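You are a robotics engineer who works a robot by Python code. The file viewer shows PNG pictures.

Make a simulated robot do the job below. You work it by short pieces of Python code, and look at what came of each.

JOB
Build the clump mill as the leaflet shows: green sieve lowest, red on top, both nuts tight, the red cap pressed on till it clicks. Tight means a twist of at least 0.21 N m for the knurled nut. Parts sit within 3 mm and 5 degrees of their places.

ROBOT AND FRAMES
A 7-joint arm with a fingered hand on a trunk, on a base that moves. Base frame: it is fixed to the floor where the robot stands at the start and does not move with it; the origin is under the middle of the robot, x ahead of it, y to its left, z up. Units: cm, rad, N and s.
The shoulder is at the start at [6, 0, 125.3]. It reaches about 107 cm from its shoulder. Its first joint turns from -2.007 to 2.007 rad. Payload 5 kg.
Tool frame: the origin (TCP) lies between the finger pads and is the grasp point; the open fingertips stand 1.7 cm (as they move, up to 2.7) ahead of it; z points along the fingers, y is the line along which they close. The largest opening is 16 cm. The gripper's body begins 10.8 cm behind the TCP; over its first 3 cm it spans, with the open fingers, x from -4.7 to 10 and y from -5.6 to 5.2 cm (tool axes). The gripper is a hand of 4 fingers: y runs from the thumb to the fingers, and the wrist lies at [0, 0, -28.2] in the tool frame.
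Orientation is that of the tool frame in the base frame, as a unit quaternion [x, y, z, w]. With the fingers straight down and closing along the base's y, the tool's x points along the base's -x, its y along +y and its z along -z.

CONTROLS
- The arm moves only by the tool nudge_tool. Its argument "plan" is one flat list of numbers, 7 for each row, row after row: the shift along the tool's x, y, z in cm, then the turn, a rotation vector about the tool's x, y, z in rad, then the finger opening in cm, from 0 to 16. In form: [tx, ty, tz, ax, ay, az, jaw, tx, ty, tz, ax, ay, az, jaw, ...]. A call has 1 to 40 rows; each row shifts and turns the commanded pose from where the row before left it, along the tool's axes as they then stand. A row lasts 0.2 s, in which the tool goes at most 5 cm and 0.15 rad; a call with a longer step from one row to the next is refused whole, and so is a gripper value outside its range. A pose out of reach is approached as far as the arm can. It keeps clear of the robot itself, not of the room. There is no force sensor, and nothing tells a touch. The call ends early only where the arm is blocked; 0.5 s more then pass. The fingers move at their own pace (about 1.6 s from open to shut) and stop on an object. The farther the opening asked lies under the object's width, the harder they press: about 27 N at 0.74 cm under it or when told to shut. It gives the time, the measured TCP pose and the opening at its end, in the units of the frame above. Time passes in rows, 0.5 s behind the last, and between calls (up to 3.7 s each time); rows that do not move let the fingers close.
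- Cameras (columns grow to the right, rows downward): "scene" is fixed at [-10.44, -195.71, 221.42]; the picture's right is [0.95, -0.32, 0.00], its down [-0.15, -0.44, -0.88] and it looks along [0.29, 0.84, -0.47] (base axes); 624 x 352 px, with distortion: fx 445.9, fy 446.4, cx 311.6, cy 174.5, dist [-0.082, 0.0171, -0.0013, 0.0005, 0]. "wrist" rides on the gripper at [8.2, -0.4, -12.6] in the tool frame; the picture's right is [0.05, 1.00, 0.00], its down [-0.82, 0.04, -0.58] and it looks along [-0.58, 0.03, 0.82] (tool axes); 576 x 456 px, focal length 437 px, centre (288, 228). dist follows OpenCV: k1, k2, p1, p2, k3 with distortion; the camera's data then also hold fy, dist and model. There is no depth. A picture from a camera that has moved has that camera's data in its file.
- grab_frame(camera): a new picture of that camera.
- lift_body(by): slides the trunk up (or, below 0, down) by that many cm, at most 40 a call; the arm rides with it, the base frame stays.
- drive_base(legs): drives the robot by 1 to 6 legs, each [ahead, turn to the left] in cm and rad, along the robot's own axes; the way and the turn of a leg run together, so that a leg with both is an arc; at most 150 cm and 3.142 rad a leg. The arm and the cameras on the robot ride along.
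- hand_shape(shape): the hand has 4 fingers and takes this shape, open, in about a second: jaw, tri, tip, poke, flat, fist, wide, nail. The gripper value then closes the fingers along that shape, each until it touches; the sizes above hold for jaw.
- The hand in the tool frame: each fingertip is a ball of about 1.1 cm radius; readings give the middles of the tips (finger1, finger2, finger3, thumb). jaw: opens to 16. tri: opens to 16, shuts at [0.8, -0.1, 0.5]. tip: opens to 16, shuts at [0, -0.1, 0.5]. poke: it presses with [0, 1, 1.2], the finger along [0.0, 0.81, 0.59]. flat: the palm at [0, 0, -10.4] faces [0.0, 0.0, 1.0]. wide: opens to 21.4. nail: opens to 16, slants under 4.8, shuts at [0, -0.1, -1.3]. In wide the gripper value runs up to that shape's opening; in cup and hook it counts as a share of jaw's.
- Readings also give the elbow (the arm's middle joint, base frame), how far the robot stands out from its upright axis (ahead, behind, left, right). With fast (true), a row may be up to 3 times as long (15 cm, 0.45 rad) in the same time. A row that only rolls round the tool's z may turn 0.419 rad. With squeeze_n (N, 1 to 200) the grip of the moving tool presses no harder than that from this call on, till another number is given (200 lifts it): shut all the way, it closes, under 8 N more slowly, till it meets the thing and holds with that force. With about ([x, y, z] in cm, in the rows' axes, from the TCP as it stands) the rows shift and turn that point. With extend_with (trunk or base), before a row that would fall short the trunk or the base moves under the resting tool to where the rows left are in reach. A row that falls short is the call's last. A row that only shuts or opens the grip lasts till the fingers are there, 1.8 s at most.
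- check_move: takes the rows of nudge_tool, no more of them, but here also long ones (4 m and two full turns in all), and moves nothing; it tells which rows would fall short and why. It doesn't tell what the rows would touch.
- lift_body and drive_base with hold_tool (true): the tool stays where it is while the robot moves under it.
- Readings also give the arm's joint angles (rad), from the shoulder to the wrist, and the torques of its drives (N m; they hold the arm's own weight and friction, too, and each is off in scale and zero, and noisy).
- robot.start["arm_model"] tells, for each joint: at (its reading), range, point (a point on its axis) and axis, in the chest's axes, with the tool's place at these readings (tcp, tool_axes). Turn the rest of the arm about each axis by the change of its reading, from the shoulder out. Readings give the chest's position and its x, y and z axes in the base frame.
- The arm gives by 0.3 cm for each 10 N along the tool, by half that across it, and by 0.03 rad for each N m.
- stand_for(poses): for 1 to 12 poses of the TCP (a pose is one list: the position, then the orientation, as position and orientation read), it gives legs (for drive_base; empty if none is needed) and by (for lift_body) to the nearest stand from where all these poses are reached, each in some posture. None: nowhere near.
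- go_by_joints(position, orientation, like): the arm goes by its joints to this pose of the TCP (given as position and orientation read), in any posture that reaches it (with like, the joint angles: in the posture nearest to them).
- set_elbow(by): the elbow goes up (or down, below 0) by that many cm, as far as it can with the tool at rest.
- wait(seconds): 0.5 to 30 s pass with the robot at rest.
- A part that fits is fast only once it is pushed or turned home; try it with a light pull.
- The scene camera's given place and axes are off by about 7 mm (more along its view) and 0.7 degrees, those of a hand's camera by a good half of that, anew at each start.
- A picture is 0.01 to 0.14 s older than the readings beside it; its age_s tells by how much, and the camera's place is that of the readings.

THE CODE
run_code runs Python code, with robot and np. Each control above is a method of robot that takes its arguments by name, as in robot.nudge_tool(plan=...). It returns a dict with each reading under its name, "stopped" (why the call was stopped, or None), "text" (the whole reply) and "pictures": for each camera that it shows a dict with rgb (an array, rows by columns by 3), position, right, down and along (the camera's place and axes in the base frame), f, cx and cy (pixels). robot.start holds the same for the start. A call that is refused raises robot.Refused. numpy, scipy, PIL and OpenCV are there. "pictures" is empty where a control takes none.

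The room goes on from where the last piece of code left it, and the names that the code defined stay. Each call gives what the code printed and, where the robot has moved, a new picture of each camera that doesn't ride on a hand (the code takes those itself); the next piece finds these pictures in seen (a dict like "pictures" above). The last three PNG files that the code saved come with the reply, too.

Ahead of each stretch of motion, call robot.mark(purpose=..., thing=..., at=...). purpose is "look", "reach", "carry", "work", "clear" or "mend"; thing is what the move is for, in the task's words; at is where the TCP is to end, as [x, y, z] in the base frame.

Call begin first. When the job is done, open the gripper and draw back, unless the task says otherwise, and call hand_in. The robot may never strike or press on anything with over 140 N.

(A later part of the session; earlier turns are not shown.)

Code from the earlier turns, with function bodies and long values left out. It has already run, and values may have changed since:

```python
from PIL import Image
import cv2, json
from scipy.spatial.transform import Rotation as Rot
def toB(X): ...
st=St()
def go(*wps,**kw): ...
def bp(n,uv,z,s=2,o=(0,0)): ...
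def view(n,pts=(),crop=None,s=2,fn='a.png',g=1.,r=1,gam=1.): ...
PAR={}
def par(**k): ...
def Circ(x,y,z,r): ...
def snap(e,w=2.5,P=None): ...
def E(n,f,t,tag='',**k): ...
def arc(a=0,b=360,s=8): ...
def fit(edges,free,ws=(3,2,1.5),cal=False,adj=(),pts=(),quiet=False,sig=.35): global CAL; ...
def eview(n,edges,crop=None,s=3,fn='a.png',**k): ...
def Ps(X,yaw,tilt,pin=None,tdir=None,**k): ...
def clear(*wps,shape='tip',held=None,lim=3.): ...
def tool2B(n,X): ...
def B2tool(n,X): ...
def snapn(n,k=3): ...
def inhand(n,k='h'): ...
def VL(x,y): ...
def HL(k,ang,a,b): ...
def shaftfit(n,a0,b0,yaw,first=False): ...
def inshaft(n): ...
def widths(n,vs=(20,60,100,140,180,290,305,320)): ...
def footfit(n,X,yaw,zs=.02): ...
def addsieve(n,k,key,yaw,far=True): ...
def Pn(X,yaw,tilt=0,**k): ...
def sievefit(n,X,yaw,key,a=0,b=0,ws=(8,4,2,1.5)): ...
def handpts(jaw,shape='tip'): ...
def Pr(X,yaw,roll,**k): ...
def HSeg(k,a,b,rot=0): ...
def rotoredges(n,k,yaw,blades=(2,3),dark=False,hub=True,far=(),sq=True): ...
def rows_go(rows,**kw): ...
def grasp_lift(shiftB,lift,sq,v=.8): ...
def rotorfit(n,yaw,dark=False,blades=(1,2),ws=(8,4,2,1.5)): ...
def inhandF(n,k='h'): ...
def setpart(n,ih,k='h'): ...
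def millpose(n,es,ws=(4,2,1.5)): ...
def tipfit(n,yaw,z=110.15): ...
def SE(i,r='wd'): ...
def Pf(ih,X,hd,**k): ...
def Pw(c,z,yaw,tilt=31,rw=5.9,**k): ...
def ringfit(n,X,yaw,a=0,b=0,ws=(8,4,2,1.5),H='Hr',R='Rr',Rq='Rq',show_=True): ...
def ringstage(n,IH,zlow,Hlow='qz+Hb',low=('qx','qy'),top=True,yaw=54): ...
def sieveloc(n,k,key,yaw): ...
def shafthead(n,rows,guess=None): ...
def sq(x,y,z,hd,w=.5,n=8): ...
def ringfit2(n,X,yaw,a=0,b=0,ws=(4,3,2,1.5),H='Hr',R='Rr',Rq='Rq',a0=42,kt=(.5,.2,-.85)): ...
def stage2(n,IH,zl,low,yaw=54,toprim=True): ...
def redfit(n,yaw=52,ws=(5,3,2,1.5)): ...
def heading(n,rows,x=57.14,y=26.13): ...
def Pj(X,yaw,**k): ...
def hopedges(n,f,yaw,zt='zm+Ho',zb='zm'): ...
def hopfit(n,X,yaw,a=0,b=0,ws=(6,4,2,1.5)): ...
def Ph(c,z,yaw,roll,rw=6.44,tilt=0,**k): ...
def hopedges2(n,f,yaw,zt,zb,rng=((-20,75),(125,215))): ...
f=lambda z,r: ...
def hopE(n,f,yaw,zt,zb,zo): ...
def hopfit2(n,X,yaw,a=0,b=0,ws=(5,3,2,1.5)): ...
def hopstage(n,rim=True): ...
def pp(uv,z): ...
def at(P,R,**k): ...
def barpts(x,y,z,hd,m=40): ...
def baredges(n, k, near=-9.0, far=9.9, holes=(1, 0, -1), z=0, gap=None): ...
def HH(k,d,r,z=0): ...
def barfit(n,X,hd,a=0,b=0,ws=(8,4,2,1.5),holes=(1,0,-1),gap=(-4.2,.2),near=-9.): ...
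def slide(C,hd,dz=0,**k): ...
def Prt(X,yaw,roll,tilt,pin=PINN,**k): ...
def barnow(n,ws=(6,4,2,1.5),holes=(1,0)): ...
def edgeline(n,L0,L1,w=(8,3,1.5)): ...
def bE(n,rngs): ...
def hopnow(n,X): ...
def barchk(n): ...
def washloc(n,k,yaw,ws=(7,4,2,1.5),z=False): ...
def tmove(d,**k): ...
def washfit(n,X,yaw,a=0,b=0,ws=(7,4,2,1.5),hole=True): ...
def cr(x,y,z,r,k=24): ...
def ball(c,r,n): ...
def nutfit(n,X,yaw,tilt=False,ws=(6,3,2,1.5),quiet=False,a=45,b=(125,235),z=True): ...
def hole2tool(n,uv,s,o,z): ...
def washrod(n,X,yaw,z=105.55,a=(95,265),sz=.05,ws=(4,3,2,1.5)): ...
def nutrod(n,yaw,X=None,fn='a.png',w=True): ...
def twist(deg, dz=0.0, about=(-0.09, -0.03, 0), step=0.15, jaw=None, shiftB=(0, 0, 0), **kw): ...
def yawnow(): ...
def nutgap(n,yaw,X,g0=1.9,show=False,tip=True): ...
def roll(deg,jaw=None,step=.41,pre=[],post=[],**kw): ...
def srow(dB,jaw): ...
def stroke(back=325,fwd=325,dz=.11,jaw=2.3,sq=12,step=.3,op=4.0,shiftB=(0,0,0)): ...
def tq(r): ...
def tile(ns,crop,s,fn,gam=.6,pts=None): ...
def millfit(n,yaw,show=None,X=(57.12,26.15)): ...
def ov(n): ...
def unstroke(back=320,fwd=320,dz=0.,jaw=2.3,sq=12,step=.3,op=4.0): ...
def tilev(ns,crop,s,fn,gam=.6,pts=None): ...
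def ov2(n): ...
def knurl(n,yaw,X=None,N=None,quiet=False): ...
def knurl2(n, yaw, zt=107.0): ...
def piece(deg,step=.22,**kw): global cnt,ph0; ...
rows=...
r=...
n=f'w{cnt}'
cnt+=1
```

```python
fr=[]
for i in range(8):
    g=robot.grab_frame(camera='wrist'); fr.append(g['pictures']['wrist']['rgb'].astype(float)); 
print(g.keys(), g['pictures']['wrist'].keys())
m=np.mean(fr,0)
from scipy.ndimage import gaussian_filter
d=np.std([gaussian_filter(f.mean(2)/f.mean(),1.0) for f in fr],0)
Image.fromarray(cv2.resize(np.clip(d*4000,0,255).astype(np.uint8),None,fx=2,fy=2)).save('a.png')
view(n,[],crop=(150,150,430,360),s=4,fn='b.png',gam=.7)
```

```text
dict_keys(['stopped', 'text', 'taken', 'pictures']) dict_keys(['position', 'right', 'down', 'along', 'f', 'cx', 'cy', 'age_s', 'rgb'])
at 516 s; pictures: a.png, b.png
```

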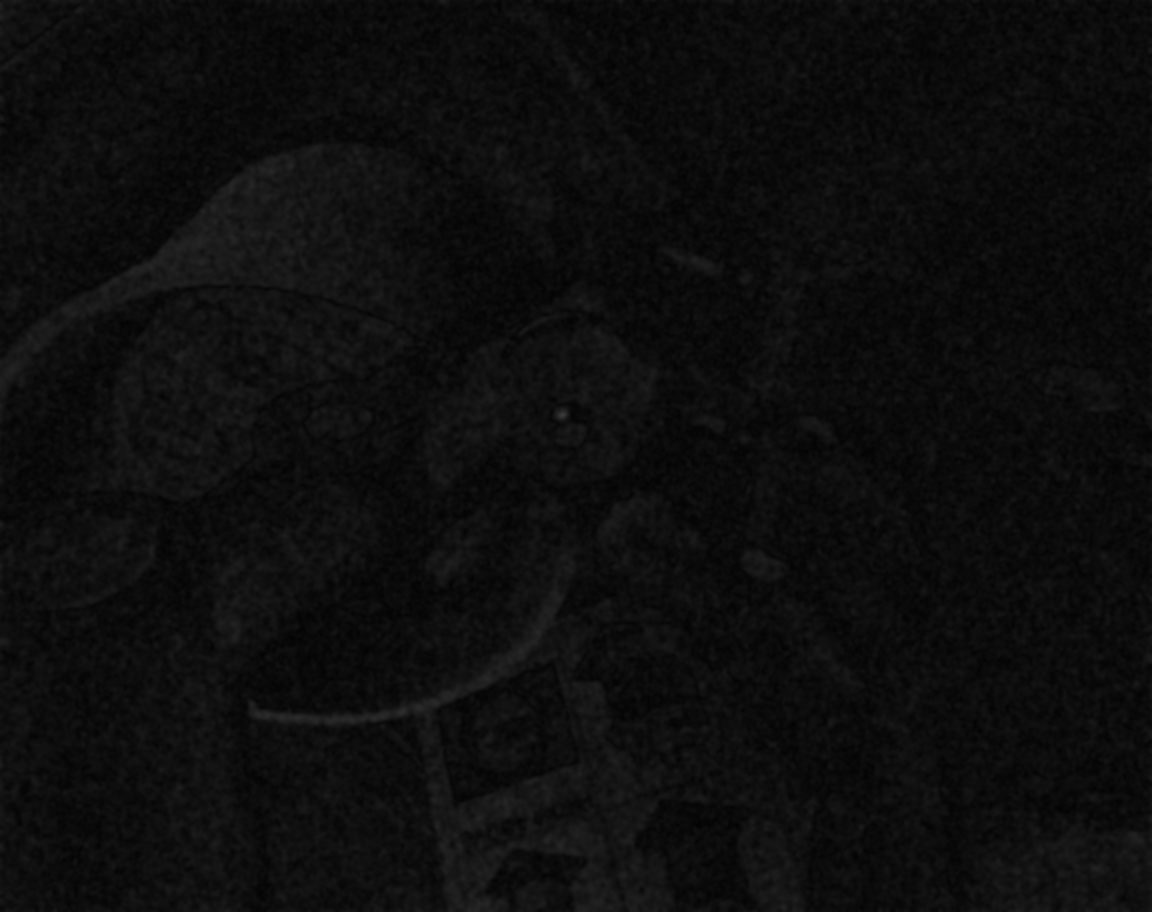

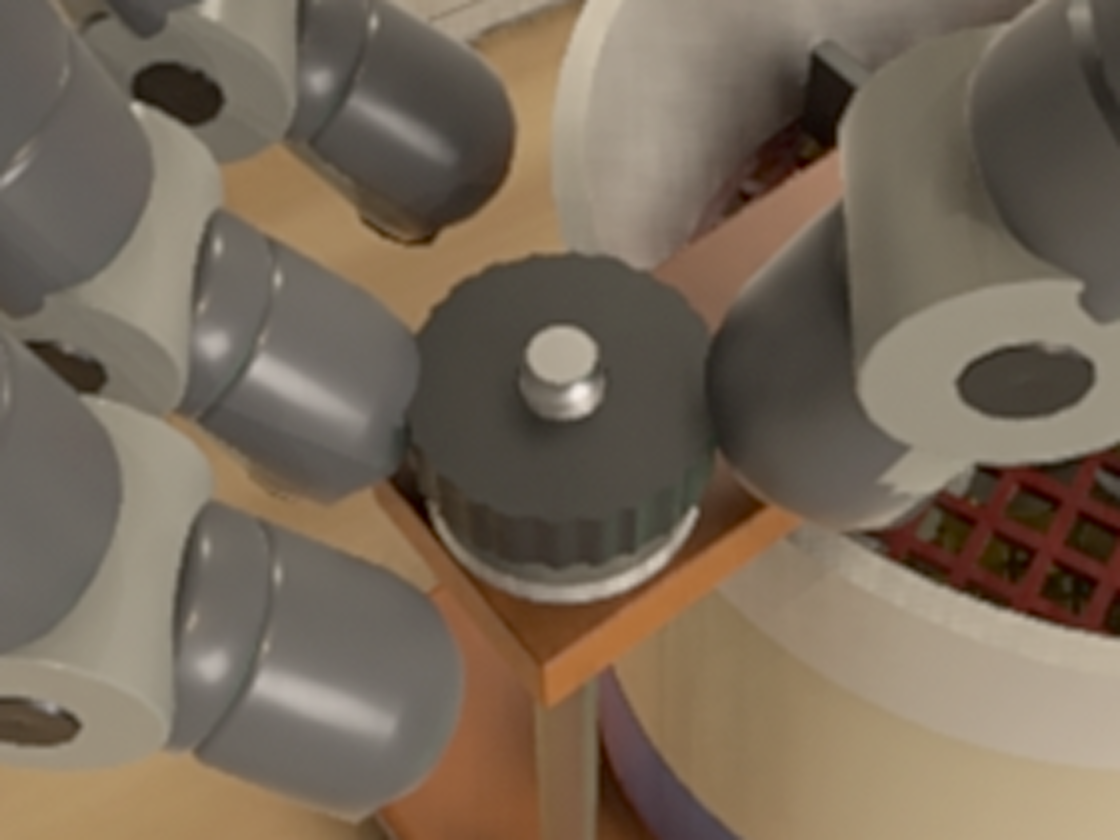

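```python
r0=st.r
r=rows_go([[0,0,.4,0,0,0,2.1],[0,0,.45,0,0,0,2.1]]); print(r['fingertips']); r1=r
n=f'w{cnt}'; cnt+=1; snapn(n); e2=nutgap(n,yawnow(),[55.7,34.67,107.0],1.4,show=True)
print(robot.start['arm_model'])
```

```text
t 516.7 pos [ 37.29  53.98 107.03] B [ 55.72  34.63 107.03] err [-0.   -0.13  0.86] rerr [ 0.23 -0.02  0.15] grip 2.24 elbowB [ 41.49  -2.5  133.  ] stopped None
   q [-0.663, 0.956, 0.974, 0.915, -1.347, 1.887, -0.37] tau [-0.62, -34.12, 4.84, -5.03, 0.19, -0.22, -0.13] chest [16.79, -16.25, 112.26]
[[3.02, 1.87, 0.52], [-0.01, 2.39, 0.71], [-3.0, 1.71, 0.59], [0.02, -2.16, 0.27]]
[array([ 29.15,  54.34, 119.42]), array([ 29.15,  54.34, 119.42])] 5.644777452891488
w187 axis 55.65 34.68 top 106.93 top over washer 1.408 in tool [0.12 0.06 0.01]
{'at': [0.0281, 0.22375, -0.52796, 1.9162, -0.20455, 1.21615, -2.51781], 'range': [[-1.95477, 1.95477], [-0.31416, 2.70526], [-2.56563, 2.56563], [0.03491, 2.56563], [-2.86234, 2.86234], [-2.86234, 2.86234], [-3.00197, 3.00197]], 'point': [[6.0, 0.0, -9.99], [5.99, 0.0, 0.01], [8.57, -0.07, 11.32], [17.85, -2.33, 36.97], [28.64, -9.27, 33.92], [47.45, -22.48, 20.28], [47.45, -22.48, 13.28]], 'axis': [[0.0, 0.0, -1.0], [0.0282, 0.9996, 0.0], [0.2218, -0.0063, 0.9751], [0.5153, 0.8497, -0.1118], [0.7039, -0.494, -0.5105], [0.7029, 0.5058, -0.5001], [0.0001, 0.0, -1.0]], 'slides': [False, False, False, False, False, False, False], 'tcp': [47.46, -22.48, -7.9], 'tool_axes': [[-1.0, 0.0, -0.0001], [0.0, 1.0, 0.0], [0.0001, 0.0, -1.0]]}
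at 517 s; pictures: scene, a.png
```

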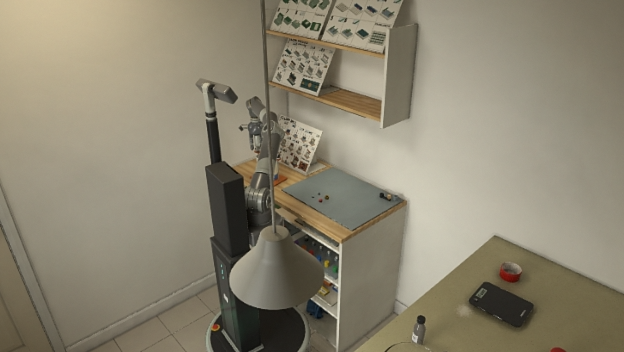

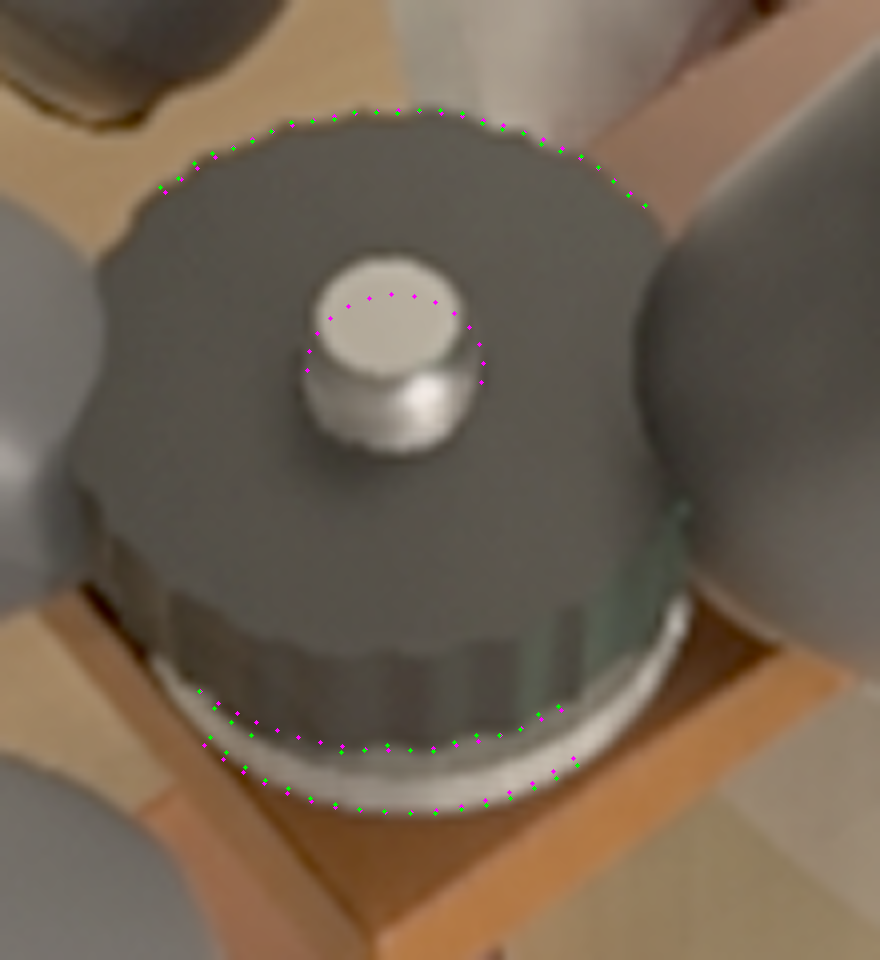

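```python
AM=robot.start['arm_model']
def jac(r):
    q=np.array(r['joint angles']); pts=np.array(AM['point'],float); ax=np.array(AM['axis'],float); tcp=np.array(AM['tcp'],float)
    for i in range(7):
        Rq=Rot.from_rotvec(ax[i]/np.linalg.norm(ax[i])*(q[i]-AM['at'][i])); pts[i+1:]=pts[i]+Rq.apply(pts[i+1:]-pts[i]) if i<6 else pts[i+1:]
        if i<6: ax[i+1:]=Rq.apply(ax[i+1:])
        tcp=pts[i]+Rq.apply(tcp-pts[i])
    C=np.array(r['chest axes']).T; return np.c_[np.cross(ax,(tcp-pts)/100)@C.T,ax@C.T]
def force(r,t0):
    J=jac(r); sg=np.array([.5,.7,.6,.4,.12,.12,.035]); d=np.array(tq(r))-t0
    F=np.linalg.lstsq(J[:6,:3]/sg[:6,None],d[:6]/sg[:6],rcond=None)[0]; return toB(F),d[6]/J[6,5]
t0=np.array([.2,-43.8,7.4,-7.0,.2,0.,-.015])
print('force by the hand on the nut (B frame), N',force(r1,t0)); print(jac(r1).round(2))
```

```text
force by the hand on the nut (B frame), N (array([  0.55,   1.65, -12.35]), np.float64(0.11500194938880215))
[[ 0.68 -0.15  0.    0.    0.   -1.  ]
 [-0.03 -0.04 -0.64 -0.82  0.57  0.  ]
 [-0.43  0.11  0.22  0.47  0.67  0.58]
 [-0.25 -0.2  -0.29 -0.73 -0.07  0.68]
 [-0.28 -0.03 -0.   -0.1   0.99 -0.01]
 [-0.12 -0.21 -0.   -0.76  0.42 -0.5 ]
 [-0.   -0.   -0.    0.    0.01 -1.  ]]
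at 517 s; pictures: none, as the robot has not moved
```

```python
ph0=knurl2(n,yawnow())
d,t7,n=piece(10,step=.3,pre=[[0,0,-.35,0,0,0,2.1]]); print(force(st.r,t0))
d,t7,n=piece(10,step=.3); print(force(st.r,t0))
view(n,[],crop=(190,170,390,350),s=5,fn='a.png',gam=.7)
```

```text
w187 amp 0.014 phase in hand -6.9 world 7.0 nut in tool [-0.11  0.09  0.3 ]
t 517.8 pos [ 37.31  53.88 107.15] B [ 55.7   34.53 107.15] err [ 0.02 -0.23  0.63] rerr [ 0.19 -0.26 -0.01] grip 2.07 elbowB [ 41.36  -2.24 132.74] stopped None
   q [-0.66, 0.96, 0.988, 0.916, -1.363, 1.894, -0.188] tau [0.31, -37.15, 5.95, -5.61, 0.31, 0.08, -0.04] chest [16.86, -16.27, 112.37]
[[3.02, 1.87, 0.52], [0.03, 2.18, 0.73], [-3.0, 1.71, 0.59], [0.02, -2.16, 0.27]] yaw -41.1
[array([ 29.37,  55.86, 119.71]), array([ 29.39,  55.86, 119.72])] 2.481301271117609
w188 amp 0.015 phase in hand -6.1 world 12.8 nut in tool [0.04 0.01 0.3 ]
   SLIP 0.8 tau7 -0.04
(array([-0.13,  0.09, -8.07]), np.float64(0.02500028384972814))
t 520.4 pos [ 37.27  54.   106.97] B [ 55.71  34.66 106.97] err [-0.02 -0.11  0.45] rerr [ 0.5  -0.36  0.31] grip 2.17 elbowB [ 41.03  -2.49 132.98] stopped None
   q [-0.66, 0.953, 0.976, 0.925, -1.347, 1.876, -0.014] tau [0.45, -36.1, 5.14, -5.16, 0.2, 0.39, 0.01] chest [16.86, -16.27, 112.37]
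[[3.02, 1.89, 0.58], [0.03, 2.18, 0.73], [-2.96, 1.81, 0.62], [-0.02, -2.4, 0.43]] yaw -51.1
[array([ 29.73,  57.13, 119.69]), array([ 29.77,  57.1 , 119.71])] 3.76006005320013
w189 amp 0.014 phase in hand -6.1 world 2.8 nut in tool [0.05 0.01 0.3 ]
   SLIP -0.1 tau7 0.01
(array([-0.3 , -1.42, -9.4 ]), np.float64(-0.025001662922395043))
at 522 s; pictures: scene, a.png
```

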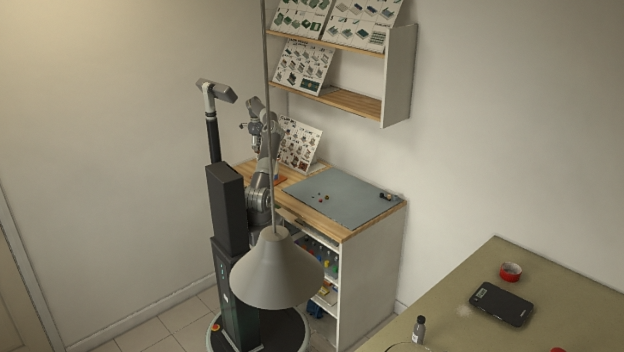

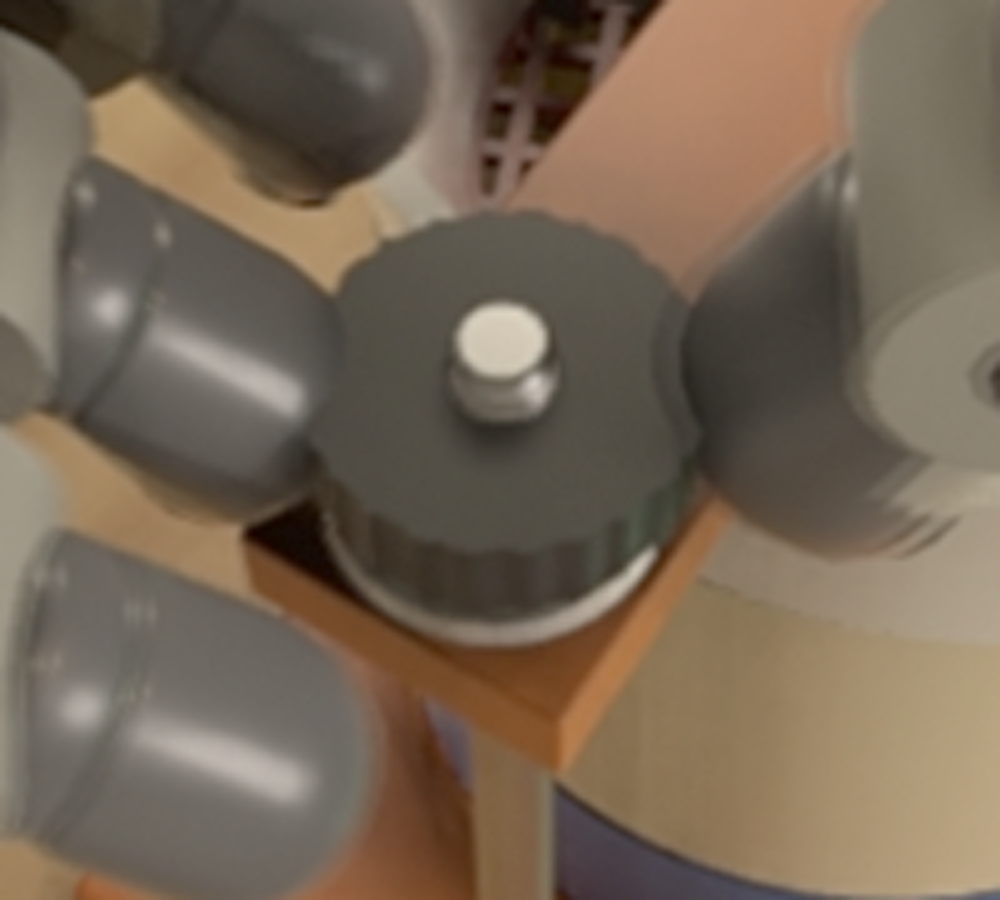

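```python
r=rows_go([[0,0,-.35,0,0,0,2.1],[0,0,0,0,0,0,0]]+[[0,0,0,0,0,0,0]]*6,squeeze_n=200); print(r['fingertips']); print(force(st.r,t0))
n=f'w{cnt}'; cnt+=1; snapn(n,1); ph0=knurl2(n,yawnow())
view(n,[],crop=(170,130,410,370),s=4,fn='a.png',gam=.7)
```

```text
t 526.5 pos [ 37.06  53.69 107.19] B [ 55.4   34.46 107.19] err [-0.23 -0.42  0.32] rerr [0.03 0.11 0.31] grip 1.37 elbowB [ 41.23  -2.32 133.23] stopped None
   q [-0.663, 0.951, 0.972, 0.922, -1.344, 1.89, -0.021] tau [1.68, -42.68, 6.25, -8.01, -1.34, -1.77, -0.02] chest [16.83, -16.29, 112.36]
[[3.02, 0.52, 0.14], [-0.02, 2.31, 0.81], [-3.0, 0.44, 0.11], [-0.03, -1.57, 0.2]]
(array([ 6.33,  3.84, -2.8 ]), np.float64(0.0050000068125464975))
Traceback (most recent call last):
  File "code301", line 2, in <module>
    n=f'w{cnt}'; cnt+=1; snapn(n,1); ph0=knurl2(n,yawnow())
                         ~~~~~^^^^^
  File "code21", line 10, in snapn
    avgpic(n,k); fuse(n); PICS[n]['tips']=np.array(st.r['fingertips']); return PICS[n]
    ~~~~~~^^^^^
  File "code7", line 6, in avgpic
    print([np.round(q['position'],2) for q in ps[:2]], np.abs(ps[0]['rgb'].astype(int)-ps[1]['rgb']).mean())
                                                                                       ~~^^^
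IndexError: list index out of range
at 527 s; pictures: scene
```

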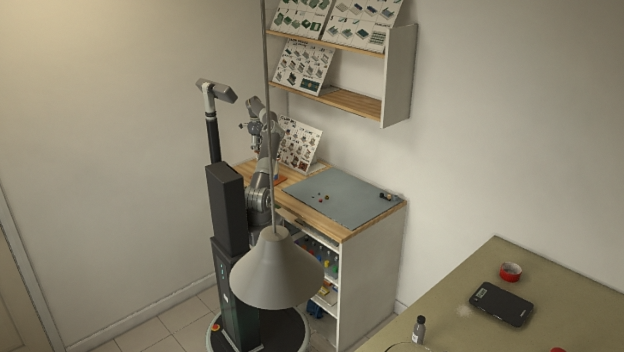

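```python
n='w190'; snapn(n,2)
view(n,[],crop=(170,130,410,370),s=4,fn='a.png',gam=.7); view(n,ov2(n),s=2,fn='b.png',gam=.7)
```

```text
[array([ 29.6 ,  56.96, 119.83]), array([ 29.6 ,  56.96, 119.83])] 3.3578635173001947
at 527 s; pictures: a.png, b.png
```

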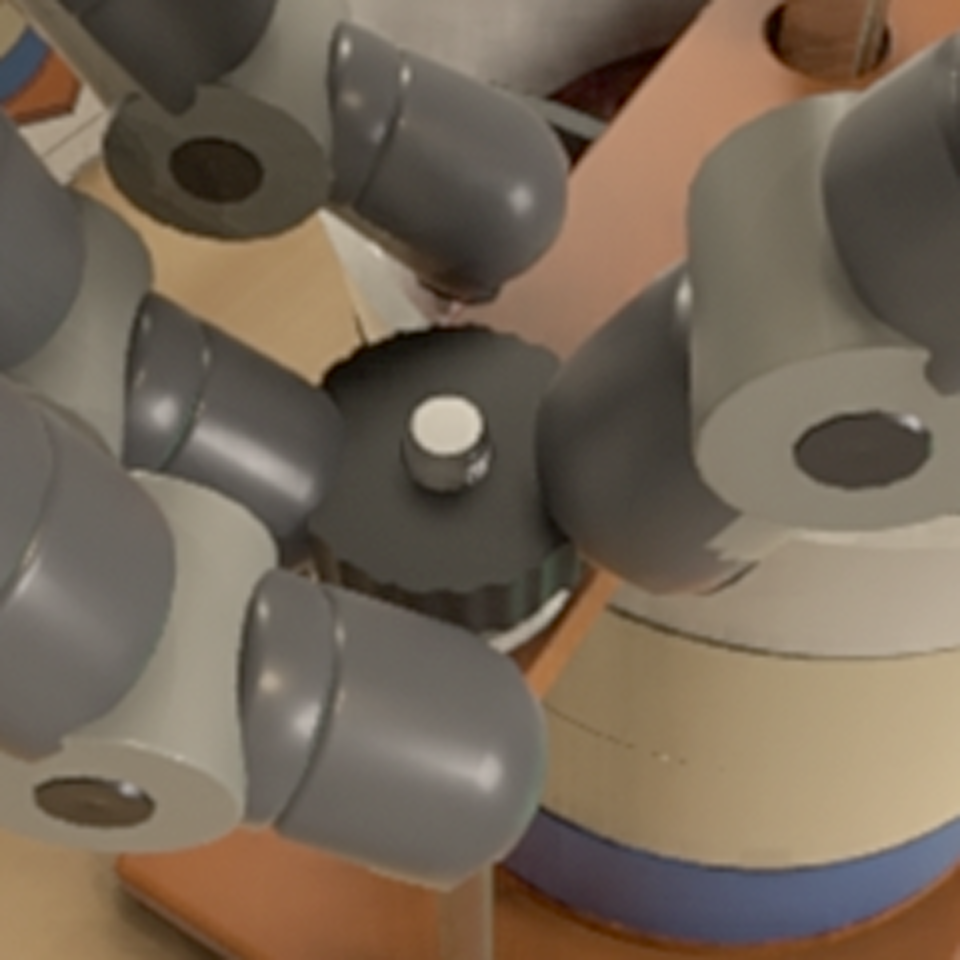

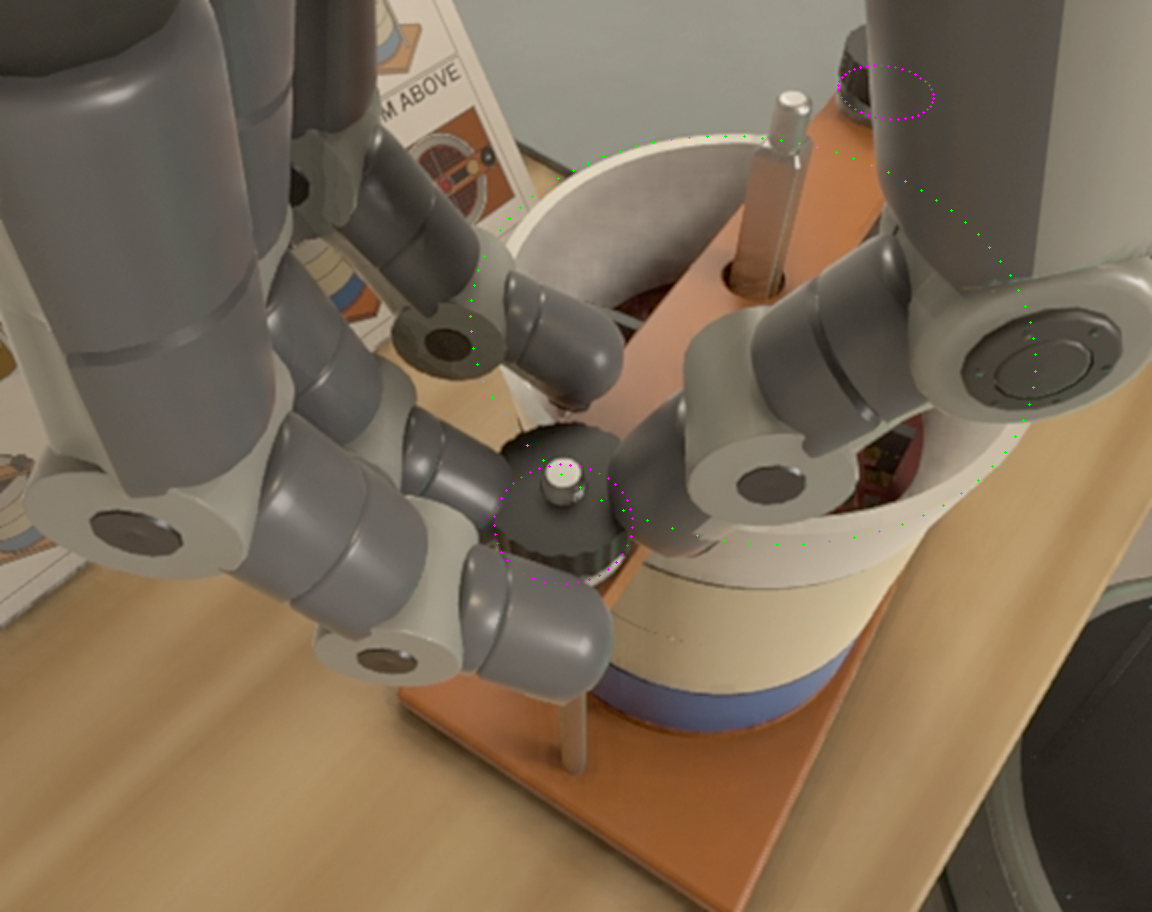

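```python
def tpiece(deg,about,dz=0.,pre=None,**kw):
    global cnt,ph0
    if pre is not None:
        rr=[pre]; c=np.array(about,float); n=int(np.ceil(abs(np.radians(deg))/.15-1e-6)); a=np.radians(deg)/n; Rz=Rot.from_rotvec([0,0,a])
        r=rows_go(rr+[[*(c-Rz.apply(c)+[0,0,dz/n]),0,0,a,st.jaw]]*n,**kw); print(r['fingertips'],'yaw',round(yawnow(),1))
    else: r=twist(deg,dz,about,**kw)
    n=f'w{cnt}'; cnt+=1; snapn(n,2); ph=knurl3(n,yawnow()); d=(ph-ph0+7.5)%15-7.5; ph0=ph; print('   SLIP',round(d,1),'force,torque',force(r,t0)); return d,tq(r)[6],n
def knurl3(n,yaw,X=(0.05,.3,.15),a0=(-35,40)):
    X=tool2B(n,X); par(qx=(X[0],1),qy=(X[1],1),qz=(X[2],.03))
    es=[E(n,Circ('qx','qy','qz','Rn'),arc(yaw+a0[0],yaw+a0[1],2),'t')]
    fit(es,'qx qy',ws=(7,4,2),quiet=True)
    e=E(n,Circ('qx','qy','qz','Rn'),arc(yaw+a0[0],yaw+a0[1],1),'t'); snap(e,2)
    P=bp(n,e['uv'],PAR['qz'],1); d=P[:,:2]-[PAR['qx'],PAR['qy']]; a=np.degrees(np.arctan2(d[:,1],d[:,0])); a=(a-yaw+180)%360-180; rr=np.hypot(*d.T)
    t=np.radians(a); A=np.c_[np.ones_like(t),t,t**2,t**3,np.cos(24*t),np.sin(24*t)]; c=np.linalg.lstsq(A,rr,rcond=None)[0]; ph=np.degrees(np.arctan2(c[5],c[4]))/24
    print(n,'amp',round(np.hypot(c[4],c[5]),3),'phase in hand',round(ph,1),'world',round((ph+yaw)%15,1),'nut in tool',B2tool(n,[PAR['qx'],PAR['qy'],PAR['qz']])); return ph
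cnt=191; ph0=knurl3('w190',yawnow())
d,t7,n=tpiece(17,(0.03,.38,0),pre=[0,-.22,.15,0,0,0,0])
view(n,[],crop=(190,150,390,350),s=4,fn='a.png',gam=.7)
```

```text
w190 amp 0.015 phase in hand -5.1 world 3.8 nut in tool [0.15 0.28 0.15]
t 527.8 pos [ 36.7   53.66 107.83] B [ 55.05  34.58 107.83] err [-0.39 -0.32  1.11] rerr [0.45 0.19 0.55] grip 1.28 elbowB [ 41.22  -2.19 133.43] stopped None
   q [-0.661, 0.951, 0.986, 0.92, -1.351, 1.895, 0.274] tau [1.51, -28.35, 2.15, -3.97, -1.08, -0.45, -0.02] chest [16.79, -16.33, 112.63]
[[3.02, 0.52, 0.14], [-0.02, 2.46, 0.94], [-3.0, 0.44, 0.11], [0.03, -0.87, -0.22]] yaw -68.1
[array([ 30.72,  58.85, 120.54]), array([ 30.72,  58.85, 120.54])] 0.8122309535412605
w191 amp 0.018 phase in hand 5.7 world 12.6 nut in tool [-0.15  0.37  0.15]
   SLIP -4.2 force,torque (array([  3.94,  -0.51, -20.18]), np.float64(0.005000125464469417))
at 528 s; pictures: scene, a.png
```

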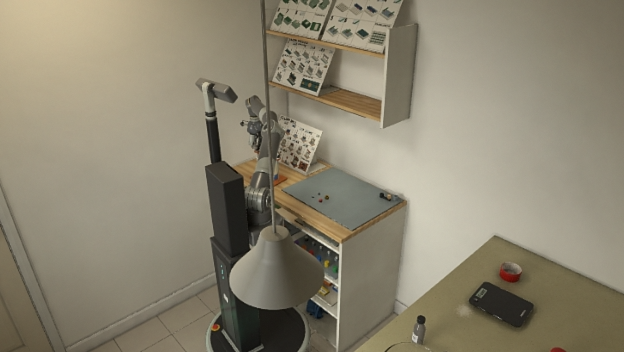

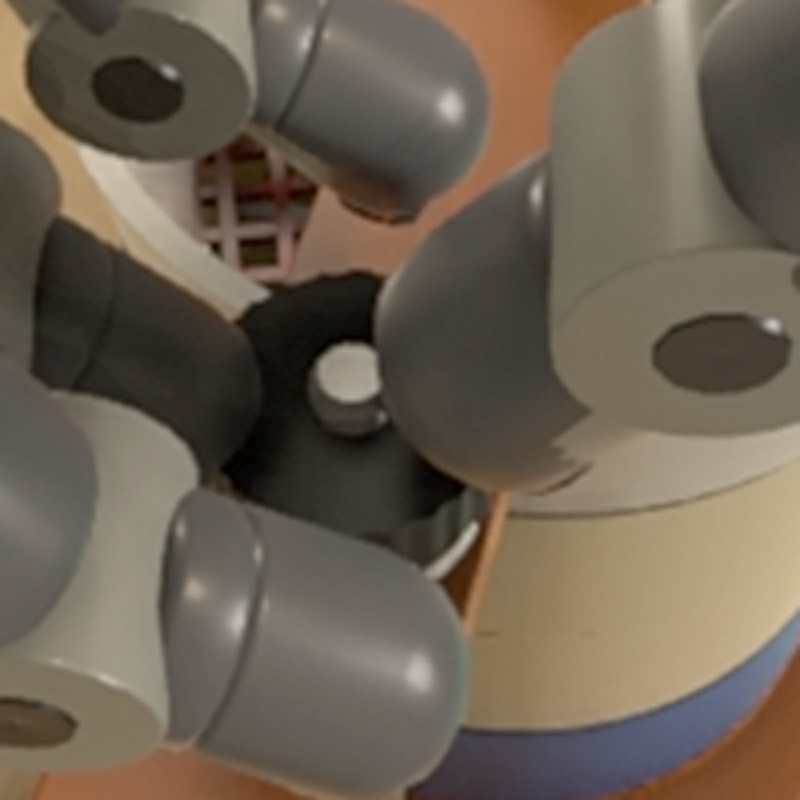

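```python
robot.mark(purpose="mend",thing="regrip the second knurled nut deeper",at=[float(x) for x in st.p])
r=rows_go([[0,0,-.8,0,0,0,0],[0,0,0,0,0,0,4.2]])
PG=np.array([0,.05,.5])
def Pg(X,yaw,roll=7,pin=None,**k): return Ps(X,yaw,roll,pin=PG if pin is None else pin,tdir=yaw+90,**k)
W=[Pg([55.78,34.78,106.95],-62,jaw=4.2,w=.08),Pg([55.78,34.78,106.4],-62,jaw=4.2,v=.3)]
clear(*W,shape='jaw')
r=go(*W); print(r['fingertips'],force(r,t0))
n=f'w{cnt}'; cnt+=1; snapn(n,2); e2=nutgap(n,-62,[55.7,34.67,106.95],1.4)
print('ball heights',tool2B(n,np.array(r['fingertips']))[:,2])
eview(n,e2,crop=(170,130,410,370),s=4,fn='a.png',gam=.7)
```

```text
t 529.1 pos [ 36.97  53.81 107.92] B [ 55.36  34.61 107.92] err [-0.12 -0.17  0.4 ] rerr [ 0.21 -0.09  0.29] grip 4.31 elbowB [ 41.23  -2.19 133.43] stopped None
   q [-0.667, 0.948, 0.977, 0.913, -1.353, 1.902, 0.271] tau [-0.3, -43.23, 7.17, -6.88, 0.0, -0.22, 0.01] chest [16.84, -16.27, 112.54]
4 rows, reach 72.5 {'rodL': (1.6, 3), 'pan': (1.0, 3)} every row is in reach

t 530.1 pos [ 37.12  53.84 107.26] B [ 55.51  34.57 107.26] err [-0.1  -0.21  0.37] rerr [ 0.07 -0.27  0.35] grip 4.26 elbowB [ 41.66  -5.08 135.13] stopped None
   q [-0.581, 0.89, 1.037, 1.115, -1.351, 1.695, 0.358] tau [0.27, -40.58, 8.55, -6.99, -0.13, -0.39, 0.04] chest [16.84, -16.27, 112.54]
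[[2.96, 3.11, 0.58], [0.01, 3.24, 0.66], [-3.01, 3.12, 0.6], [-0.01, -3.52, 0.42]] (array([ 1.41,  1.83, -2.95]), np.float64(-0.05544908504687906))
[array([ 29.48,  57.26, 119.55]), array([ 29.48,  57.26, 119.55])] 2.340155945419103
w192 axis 55.57 34.78 top 107.04 top over washer 1.431 in tool [0.2  0.09 0.18]
ball heights [107.02 106.96 107.01 106.35]
at 530 s; pictures: scene, a.png
```

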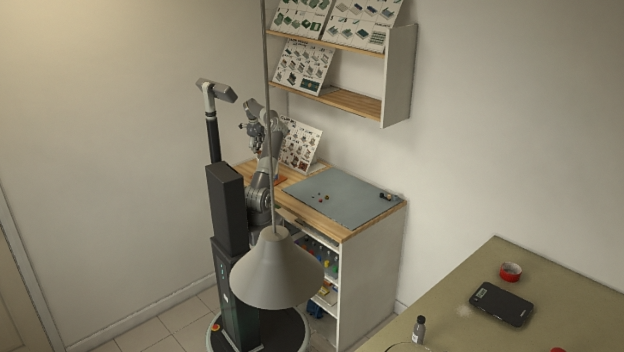

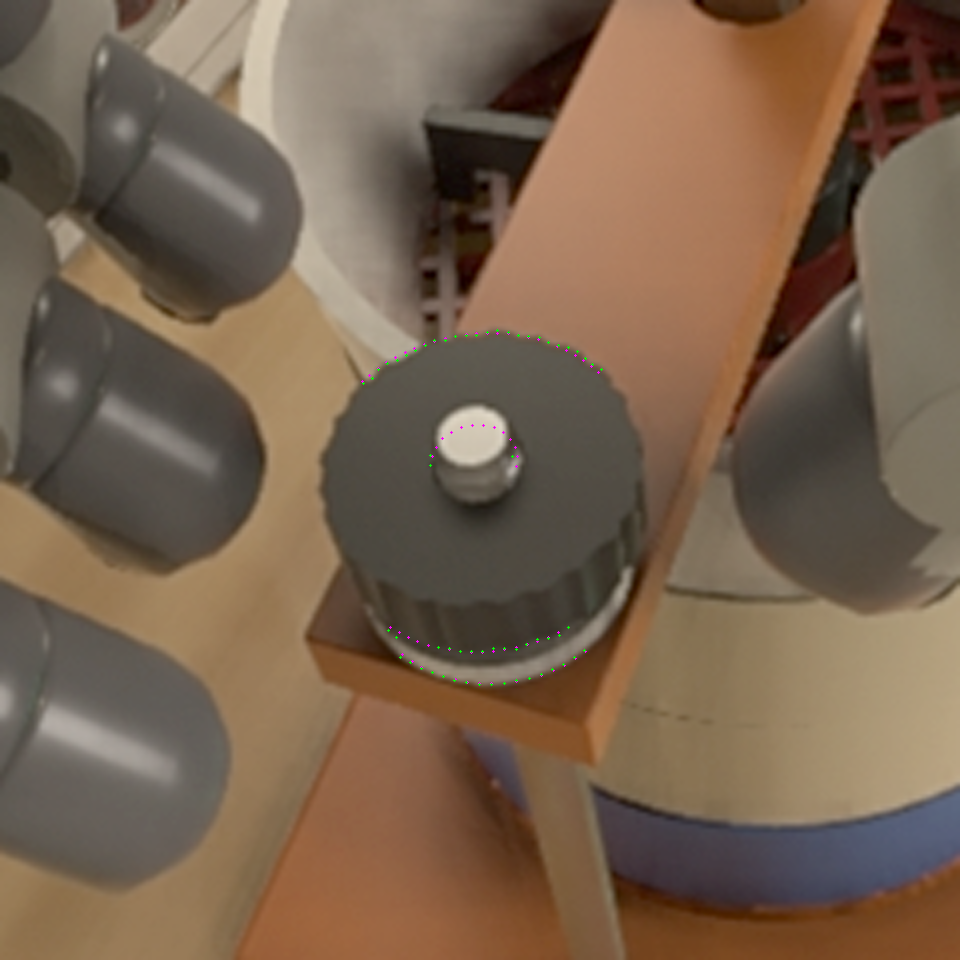

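```python
t0=np.array([.2,-40.8,8.3,-7.0,.05,-.2,-.015])
robot.mark(purpose="work",thing="tighten the second knurled nut",at=[float(x) for x in st.p])
s=st.R.inv().apply([0,0,-.2])+[.13,0,0]
r=rows_go([[*s,0,0,0,4.2],[0,0,0,0,0,0,0],[0,0,0,0,0,0,0],[0,0,0,0,0,0,0],[0,-.12,0,0,0,0,0],[0,-.12,0,0,0,0,0],[0,0,0,0,0,0,0],[0,0,0,0,0,0,0]],squeeze_n=200); print(r['fingertips'],force(r,t0))
n=f'w{cnt}'; cnt+=1; snapn(n,2); ph0=knurl3(n,yawnow(),X=(0.05,.35,.05))
print('ball heights',tool2B(n,np.array(r['fingertips']))[:,2])
view(n,[],crop=(170,130,410,370),s=4,fn='a.png',gam=.7)
```

```text
t 532.8 pos [ 36.92  53.57 106.93] B [ 55.22  34.41 106.93] err [-0.05 -0.38  0.27] rerr [-0.04 -0.23  0.24] grip 1.4 elbowB [ 41.66  -5.08 135.13] stopped None
   q [-0.579, 0.888, 1.04, 1.129, -1.347, 1.686, 0.374] tau [0.39, -42.82, 9.05, -8.05, -0.58, -1.32, 0.0] chest [16.83, -16.31, 112.54]
[[2.97, -0.37, 0.19], [-0.03, 2.71, 0.72], [-3.01, 0.16, 0.22], [0.01, -1.94, 0.14]] (array([2.61, 3.37, 1.71]), np.float64(-0.015121122396965805))
[array([ 29.23,  57.18, 119.37]), array([ 29.23,  57.18, 119.37])] 3.347620715562053
w193 amp 0.021 phase in hand -2.6 world 10.4 nut in tool [-0.09  0.36  0.05]
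ball heights [106.7  106.57 106.75 106.56]
at 533 s; pictures: scene, a.png
```

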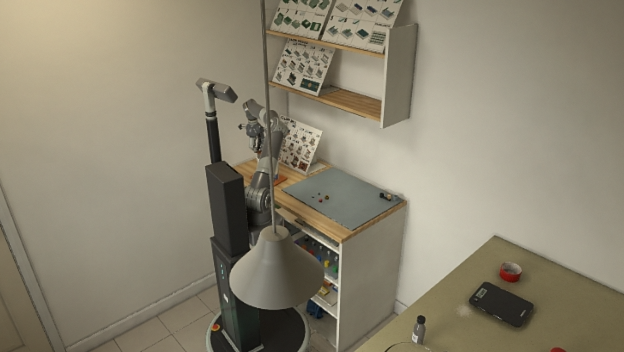

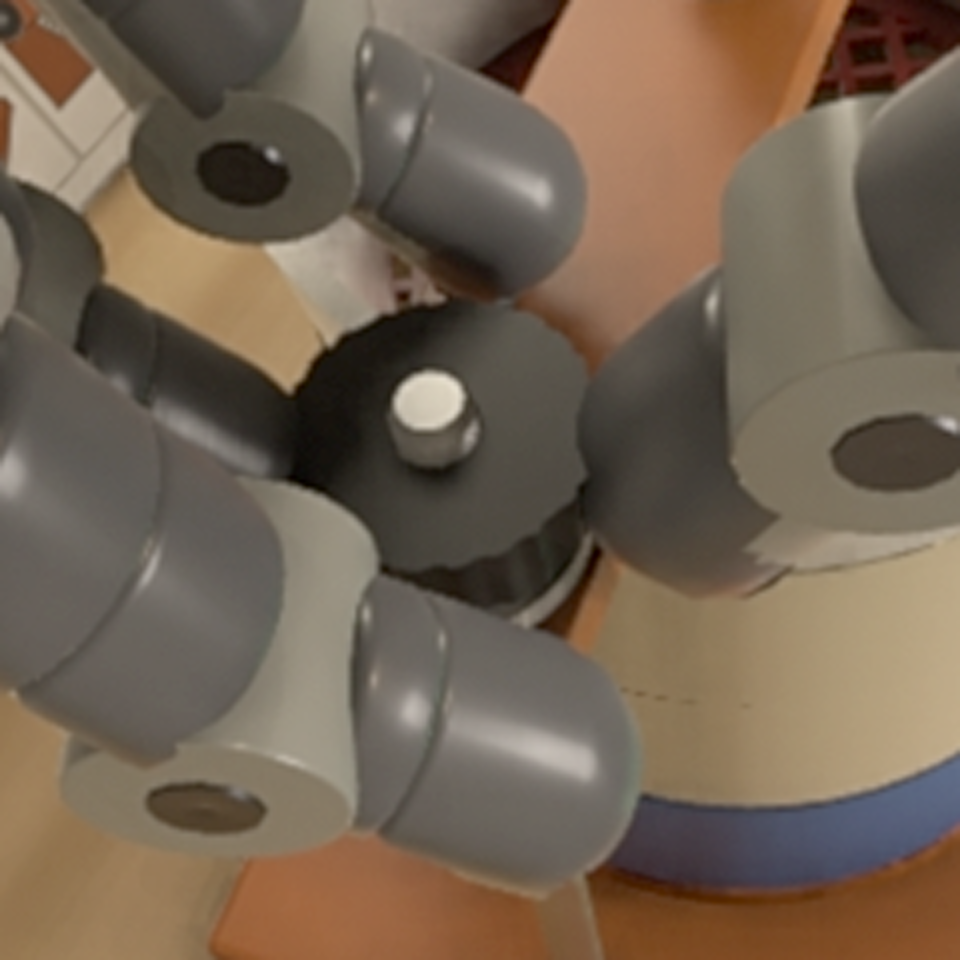

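```python
def vturn(deg,about,step=.15,**kw):
    n=int(np.ceil(abs(np.radians(deg))/step-1e-6)); a=np.radians(deg)/n; ax=st.R.inv().apply([0,0,-1.]); c=np.array(about,float); Rz=Rot.from_rotvec(ax*a)
    r=rows_go([[*(c-Rz.apply(c)),*(ax*a),st.jaw]]*n,**kw); print(r['fingertips'],'yaw',round(yawnow(),1)); return r
def vpiece(deg,about,X=(-.05,.38,.05),**kw):
    global cnt,ph0
    r=vturn(deg,about,**kw); n=f'w{cnt}'; cnt+=1; snapn(n,2); ph=knurl3(n,yawnow(),X=X); d=(ph-ph0+7.5)%15-7.5; ph0=ph; print('   SLIP',round(d,1),'force,torque',force(r,t0),'balls',tool2B(n,np.array(r['fingertips']))[:,2]); return d,tq(r)[6],n
AB=(-.03,.45,.45)
d,t7,n=vpiece(8,AB)
d,t7,n=vpiece(17,AB)
view(n,[],crop=(170,130,410,370),s=4,fn='a.png',gam=.7)
```

```text
t 533.5 pos [ 36.71  53.72 107.01] B [ 55.09  34.63 107.01] err [-0.21 -0.28  0.35] rerr [-0.33 -0.13  0.6 ] grip 1.1 elbowB [ 41.09  -4.31 135.14] stopped None
   q [-0.604, 0.887, 1.011, 1.108, -1.344, 1.707, 0.49] tau [0.76, -41.98, 8.4, -8.73, -1.16, -1.68, 0.09] chest [16.79, -16.25, 112.45]
[[2.92, -0.76, -0.09], [0.05, 2.8, 0.67], [-2.96, -0.42, 0.06], [0.01, -1.8, 0.2]] yaw -70.0
[array([ 29.66,  58.11, 119.35]), array([ 29.66,  58.11, 119.35])] 4.018956353557505
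w194 amp 0.015 phase in hand 0.3 world 5.3 nut in tool [-0.04  0.53  0.07]
   SLIP 2.9 force,torque (array([4.66, 4.01, 0.9 ]), np.float64(-0.10576760694787107)) balls [106.96 106.65 106.88 106.56]
t 534.4 pos [ 36.38  54.05 107.02] B [ 54.92  35.06 107.02] err [-0.46 -0.07  0.36] rerr [0.04 0.08 0.71] grip 1.0 elbowB [ 40.14  -2.86 135.18] stopped None
   q [-0.661, 0.887, 0.948, 1.056, -1.34, 1.751, 0.747] tau [3.6, -41.7, 4.83, -7.86, -1.71, 0.18, 0.07] chest [16.87, -16.17, 112.54]
[[2.92, -0.76, -0.09], [0.05, 2.8, 0.67], [-2.96, -0.42, 0.06], [-0.03, -1.62, 0.22]] yaw -87.0
[array([ 30.99,  60.39, 119.52]), array([ 30.99,  60.39, 119.52])] 1.1637731481481481
w195 amp 0.007 phase in hand -2.2 world 0.8 nut in tool [-0.27  0.55  0.07]
   SLIP -2.5 force,torque (array([ 4.25, -5.89,  1.19]), np.float64(-0.08561985675727084)) balls [107.06 106.73 106.95 106.64]
at 534 s; pictures: scene, a.png
```

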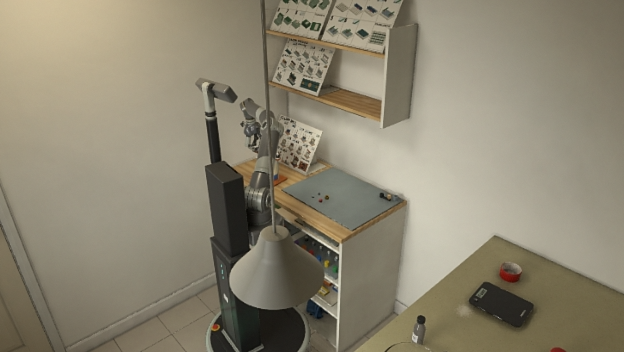

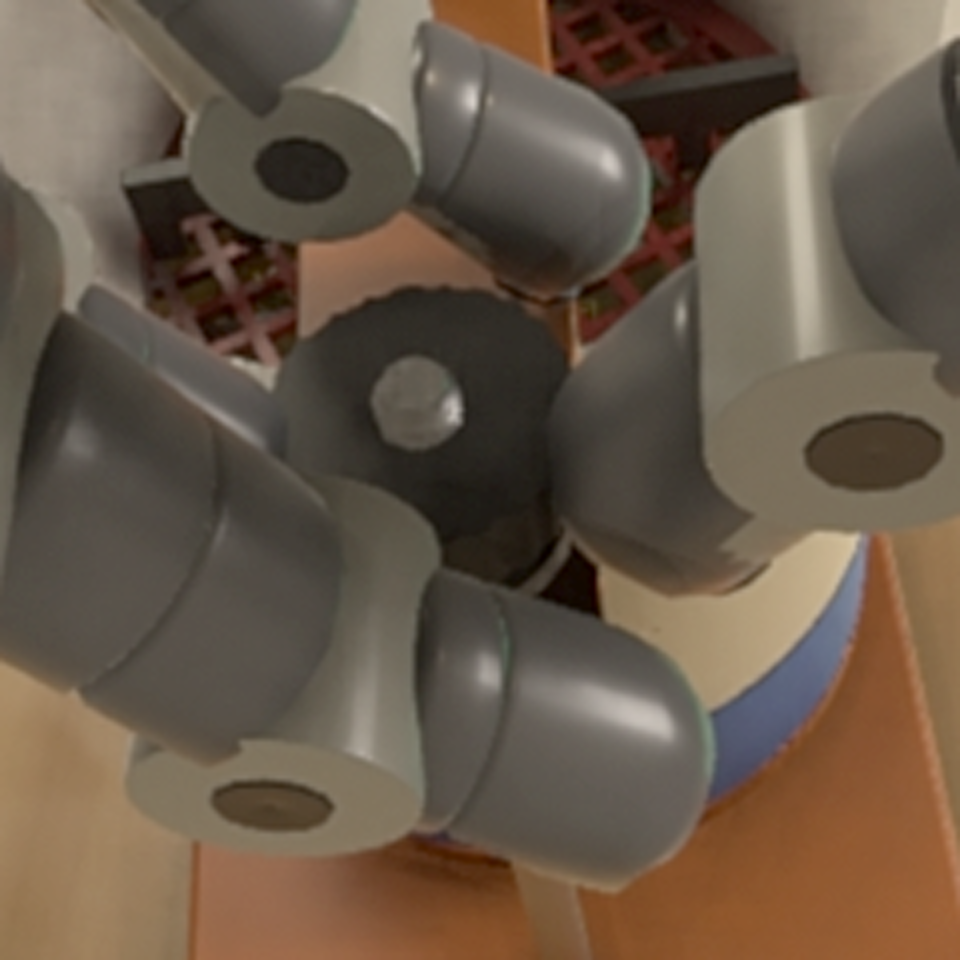

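```python
r=rows_go([[-.18,-.08,0.05,0,0,0,0]]); print(force(r,t0))
n=f'w{cnt}'; cnt+=1; snapn(n,3); ph0=knurl3(n,yawnow(),X=(-.1,.55,.05))
AB=(-.0,.55,.45)
d,t7,n=vpiece(8,AB,X=(-.05,.55,.05))
d,t7,n=vpiece(8,AB,X=(-.05,.55,.05))
tile(['w196','w197','w198'],(232,190,327,290),5,'a.png',gam=.55)
```

```text
t 534.9 pos [ 36.39  54.02 107.  ] B [ 54.91  35.03 107.  ] err [-0.46  0.09  0.4 ] rerr [0.13 0.02 0.71] grip 1.0 elbowB [ 40.2   -3.05 135.22] stopped None
   q [-0.658, 0.885, 0.951, 1.061, -1.339, 1.745, 0.75] tau [5.49, -41.15, 3.9, -6.81, -1.37, 0.93, 0.13] chest [16.85, -16.14, 112.54]
(array([ 3.11, -9.35,  0.14]), np.float64(-0.1460963891341396))
[array([ 30.99,  60.34, 119.5 ]), array([ 30.99,  60.34, 119.5 ])] 2.1206876421377516
w196 amp 0.013 phase in hand -4.8 world 13.2 nut in tool [-0.25  0.6   0.06]
t 535.5 pos [ 36.46  54.02 107.  ] B [ 54.98  35.   107.  ] err [-0.36  0.01  0.4 ] rerr [0.27 0.13 0.86] grip 0.95 elbowB [ 40.29  -2.83 135.1 ] stopped None
   q [-0.668, 0.892, 0.949, 1.044, -1.358, 1.773, 0.873] tau [4.13, -42.13, 4.56, -7.26, -1.38, 0.5, 0.07] chest [16.82, -16.1, 112.37]
[[3.03, -0.94, 0.01], [-0.06, 2.88, 0.8], [-2.99, -0.52, 0.05], [-0.03, -1.62, 0.22]] yaw -95.0
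[array([ 32.  ,  60.86, 119.56]), array([ 32.  ,  60.86, 119.56])] 1.4772110034925277
w197 amp 0.015 phase in hand 2.7 world 12.7 nut in tool [-0.07  0.59  0.06]
   SLIP -7.5 force,torque (array([ 3.18, -7.17,  1.22]), np.float64(-0.08564432721741265)) balls [106.93 106.59 106.91 106.62]
t 536.1 pos [ 36.48  53.98 106.99] B [ 54.98  34.96 106.99] err [-0.32 -0.11  0.39] rerr [-0.09 -0.1   0.47] grip 0.94 elbowB [ 39.54  -2.08 134.74] stopped None
   q [-0.698, 0.897, 0.916, 1.011, -1.358, 1.805, 0.986] tau [2.96, -43.1, 5.53, -8.04, -1.29, -0.6, 0.06] chest [16.82, -16.13, 112.38]
[[3.03, -0.94, 0.01], [-0.01, 2.75, 0.87], [-2.99, -0.52, 0.05], [-0.03, -1.62, 0.22]] yaw -103.0
[array([ 33.03,  61.51, 119.38]), array([ 33.03,  61.51, 119.38])] 5.551403102664068
w198 amp 0.014 phase in hand -4.2 world 12.8 nut in tool [0.05 0.62 0.06]
   SLIP -7.0 force,torque (array([ 4.09, -2.21,  1.79]), np.float64(-0.07556918641930521)) balls [106.85 106.45 106.86 106.56]
at 536 s; pictures: scene, a.png
```

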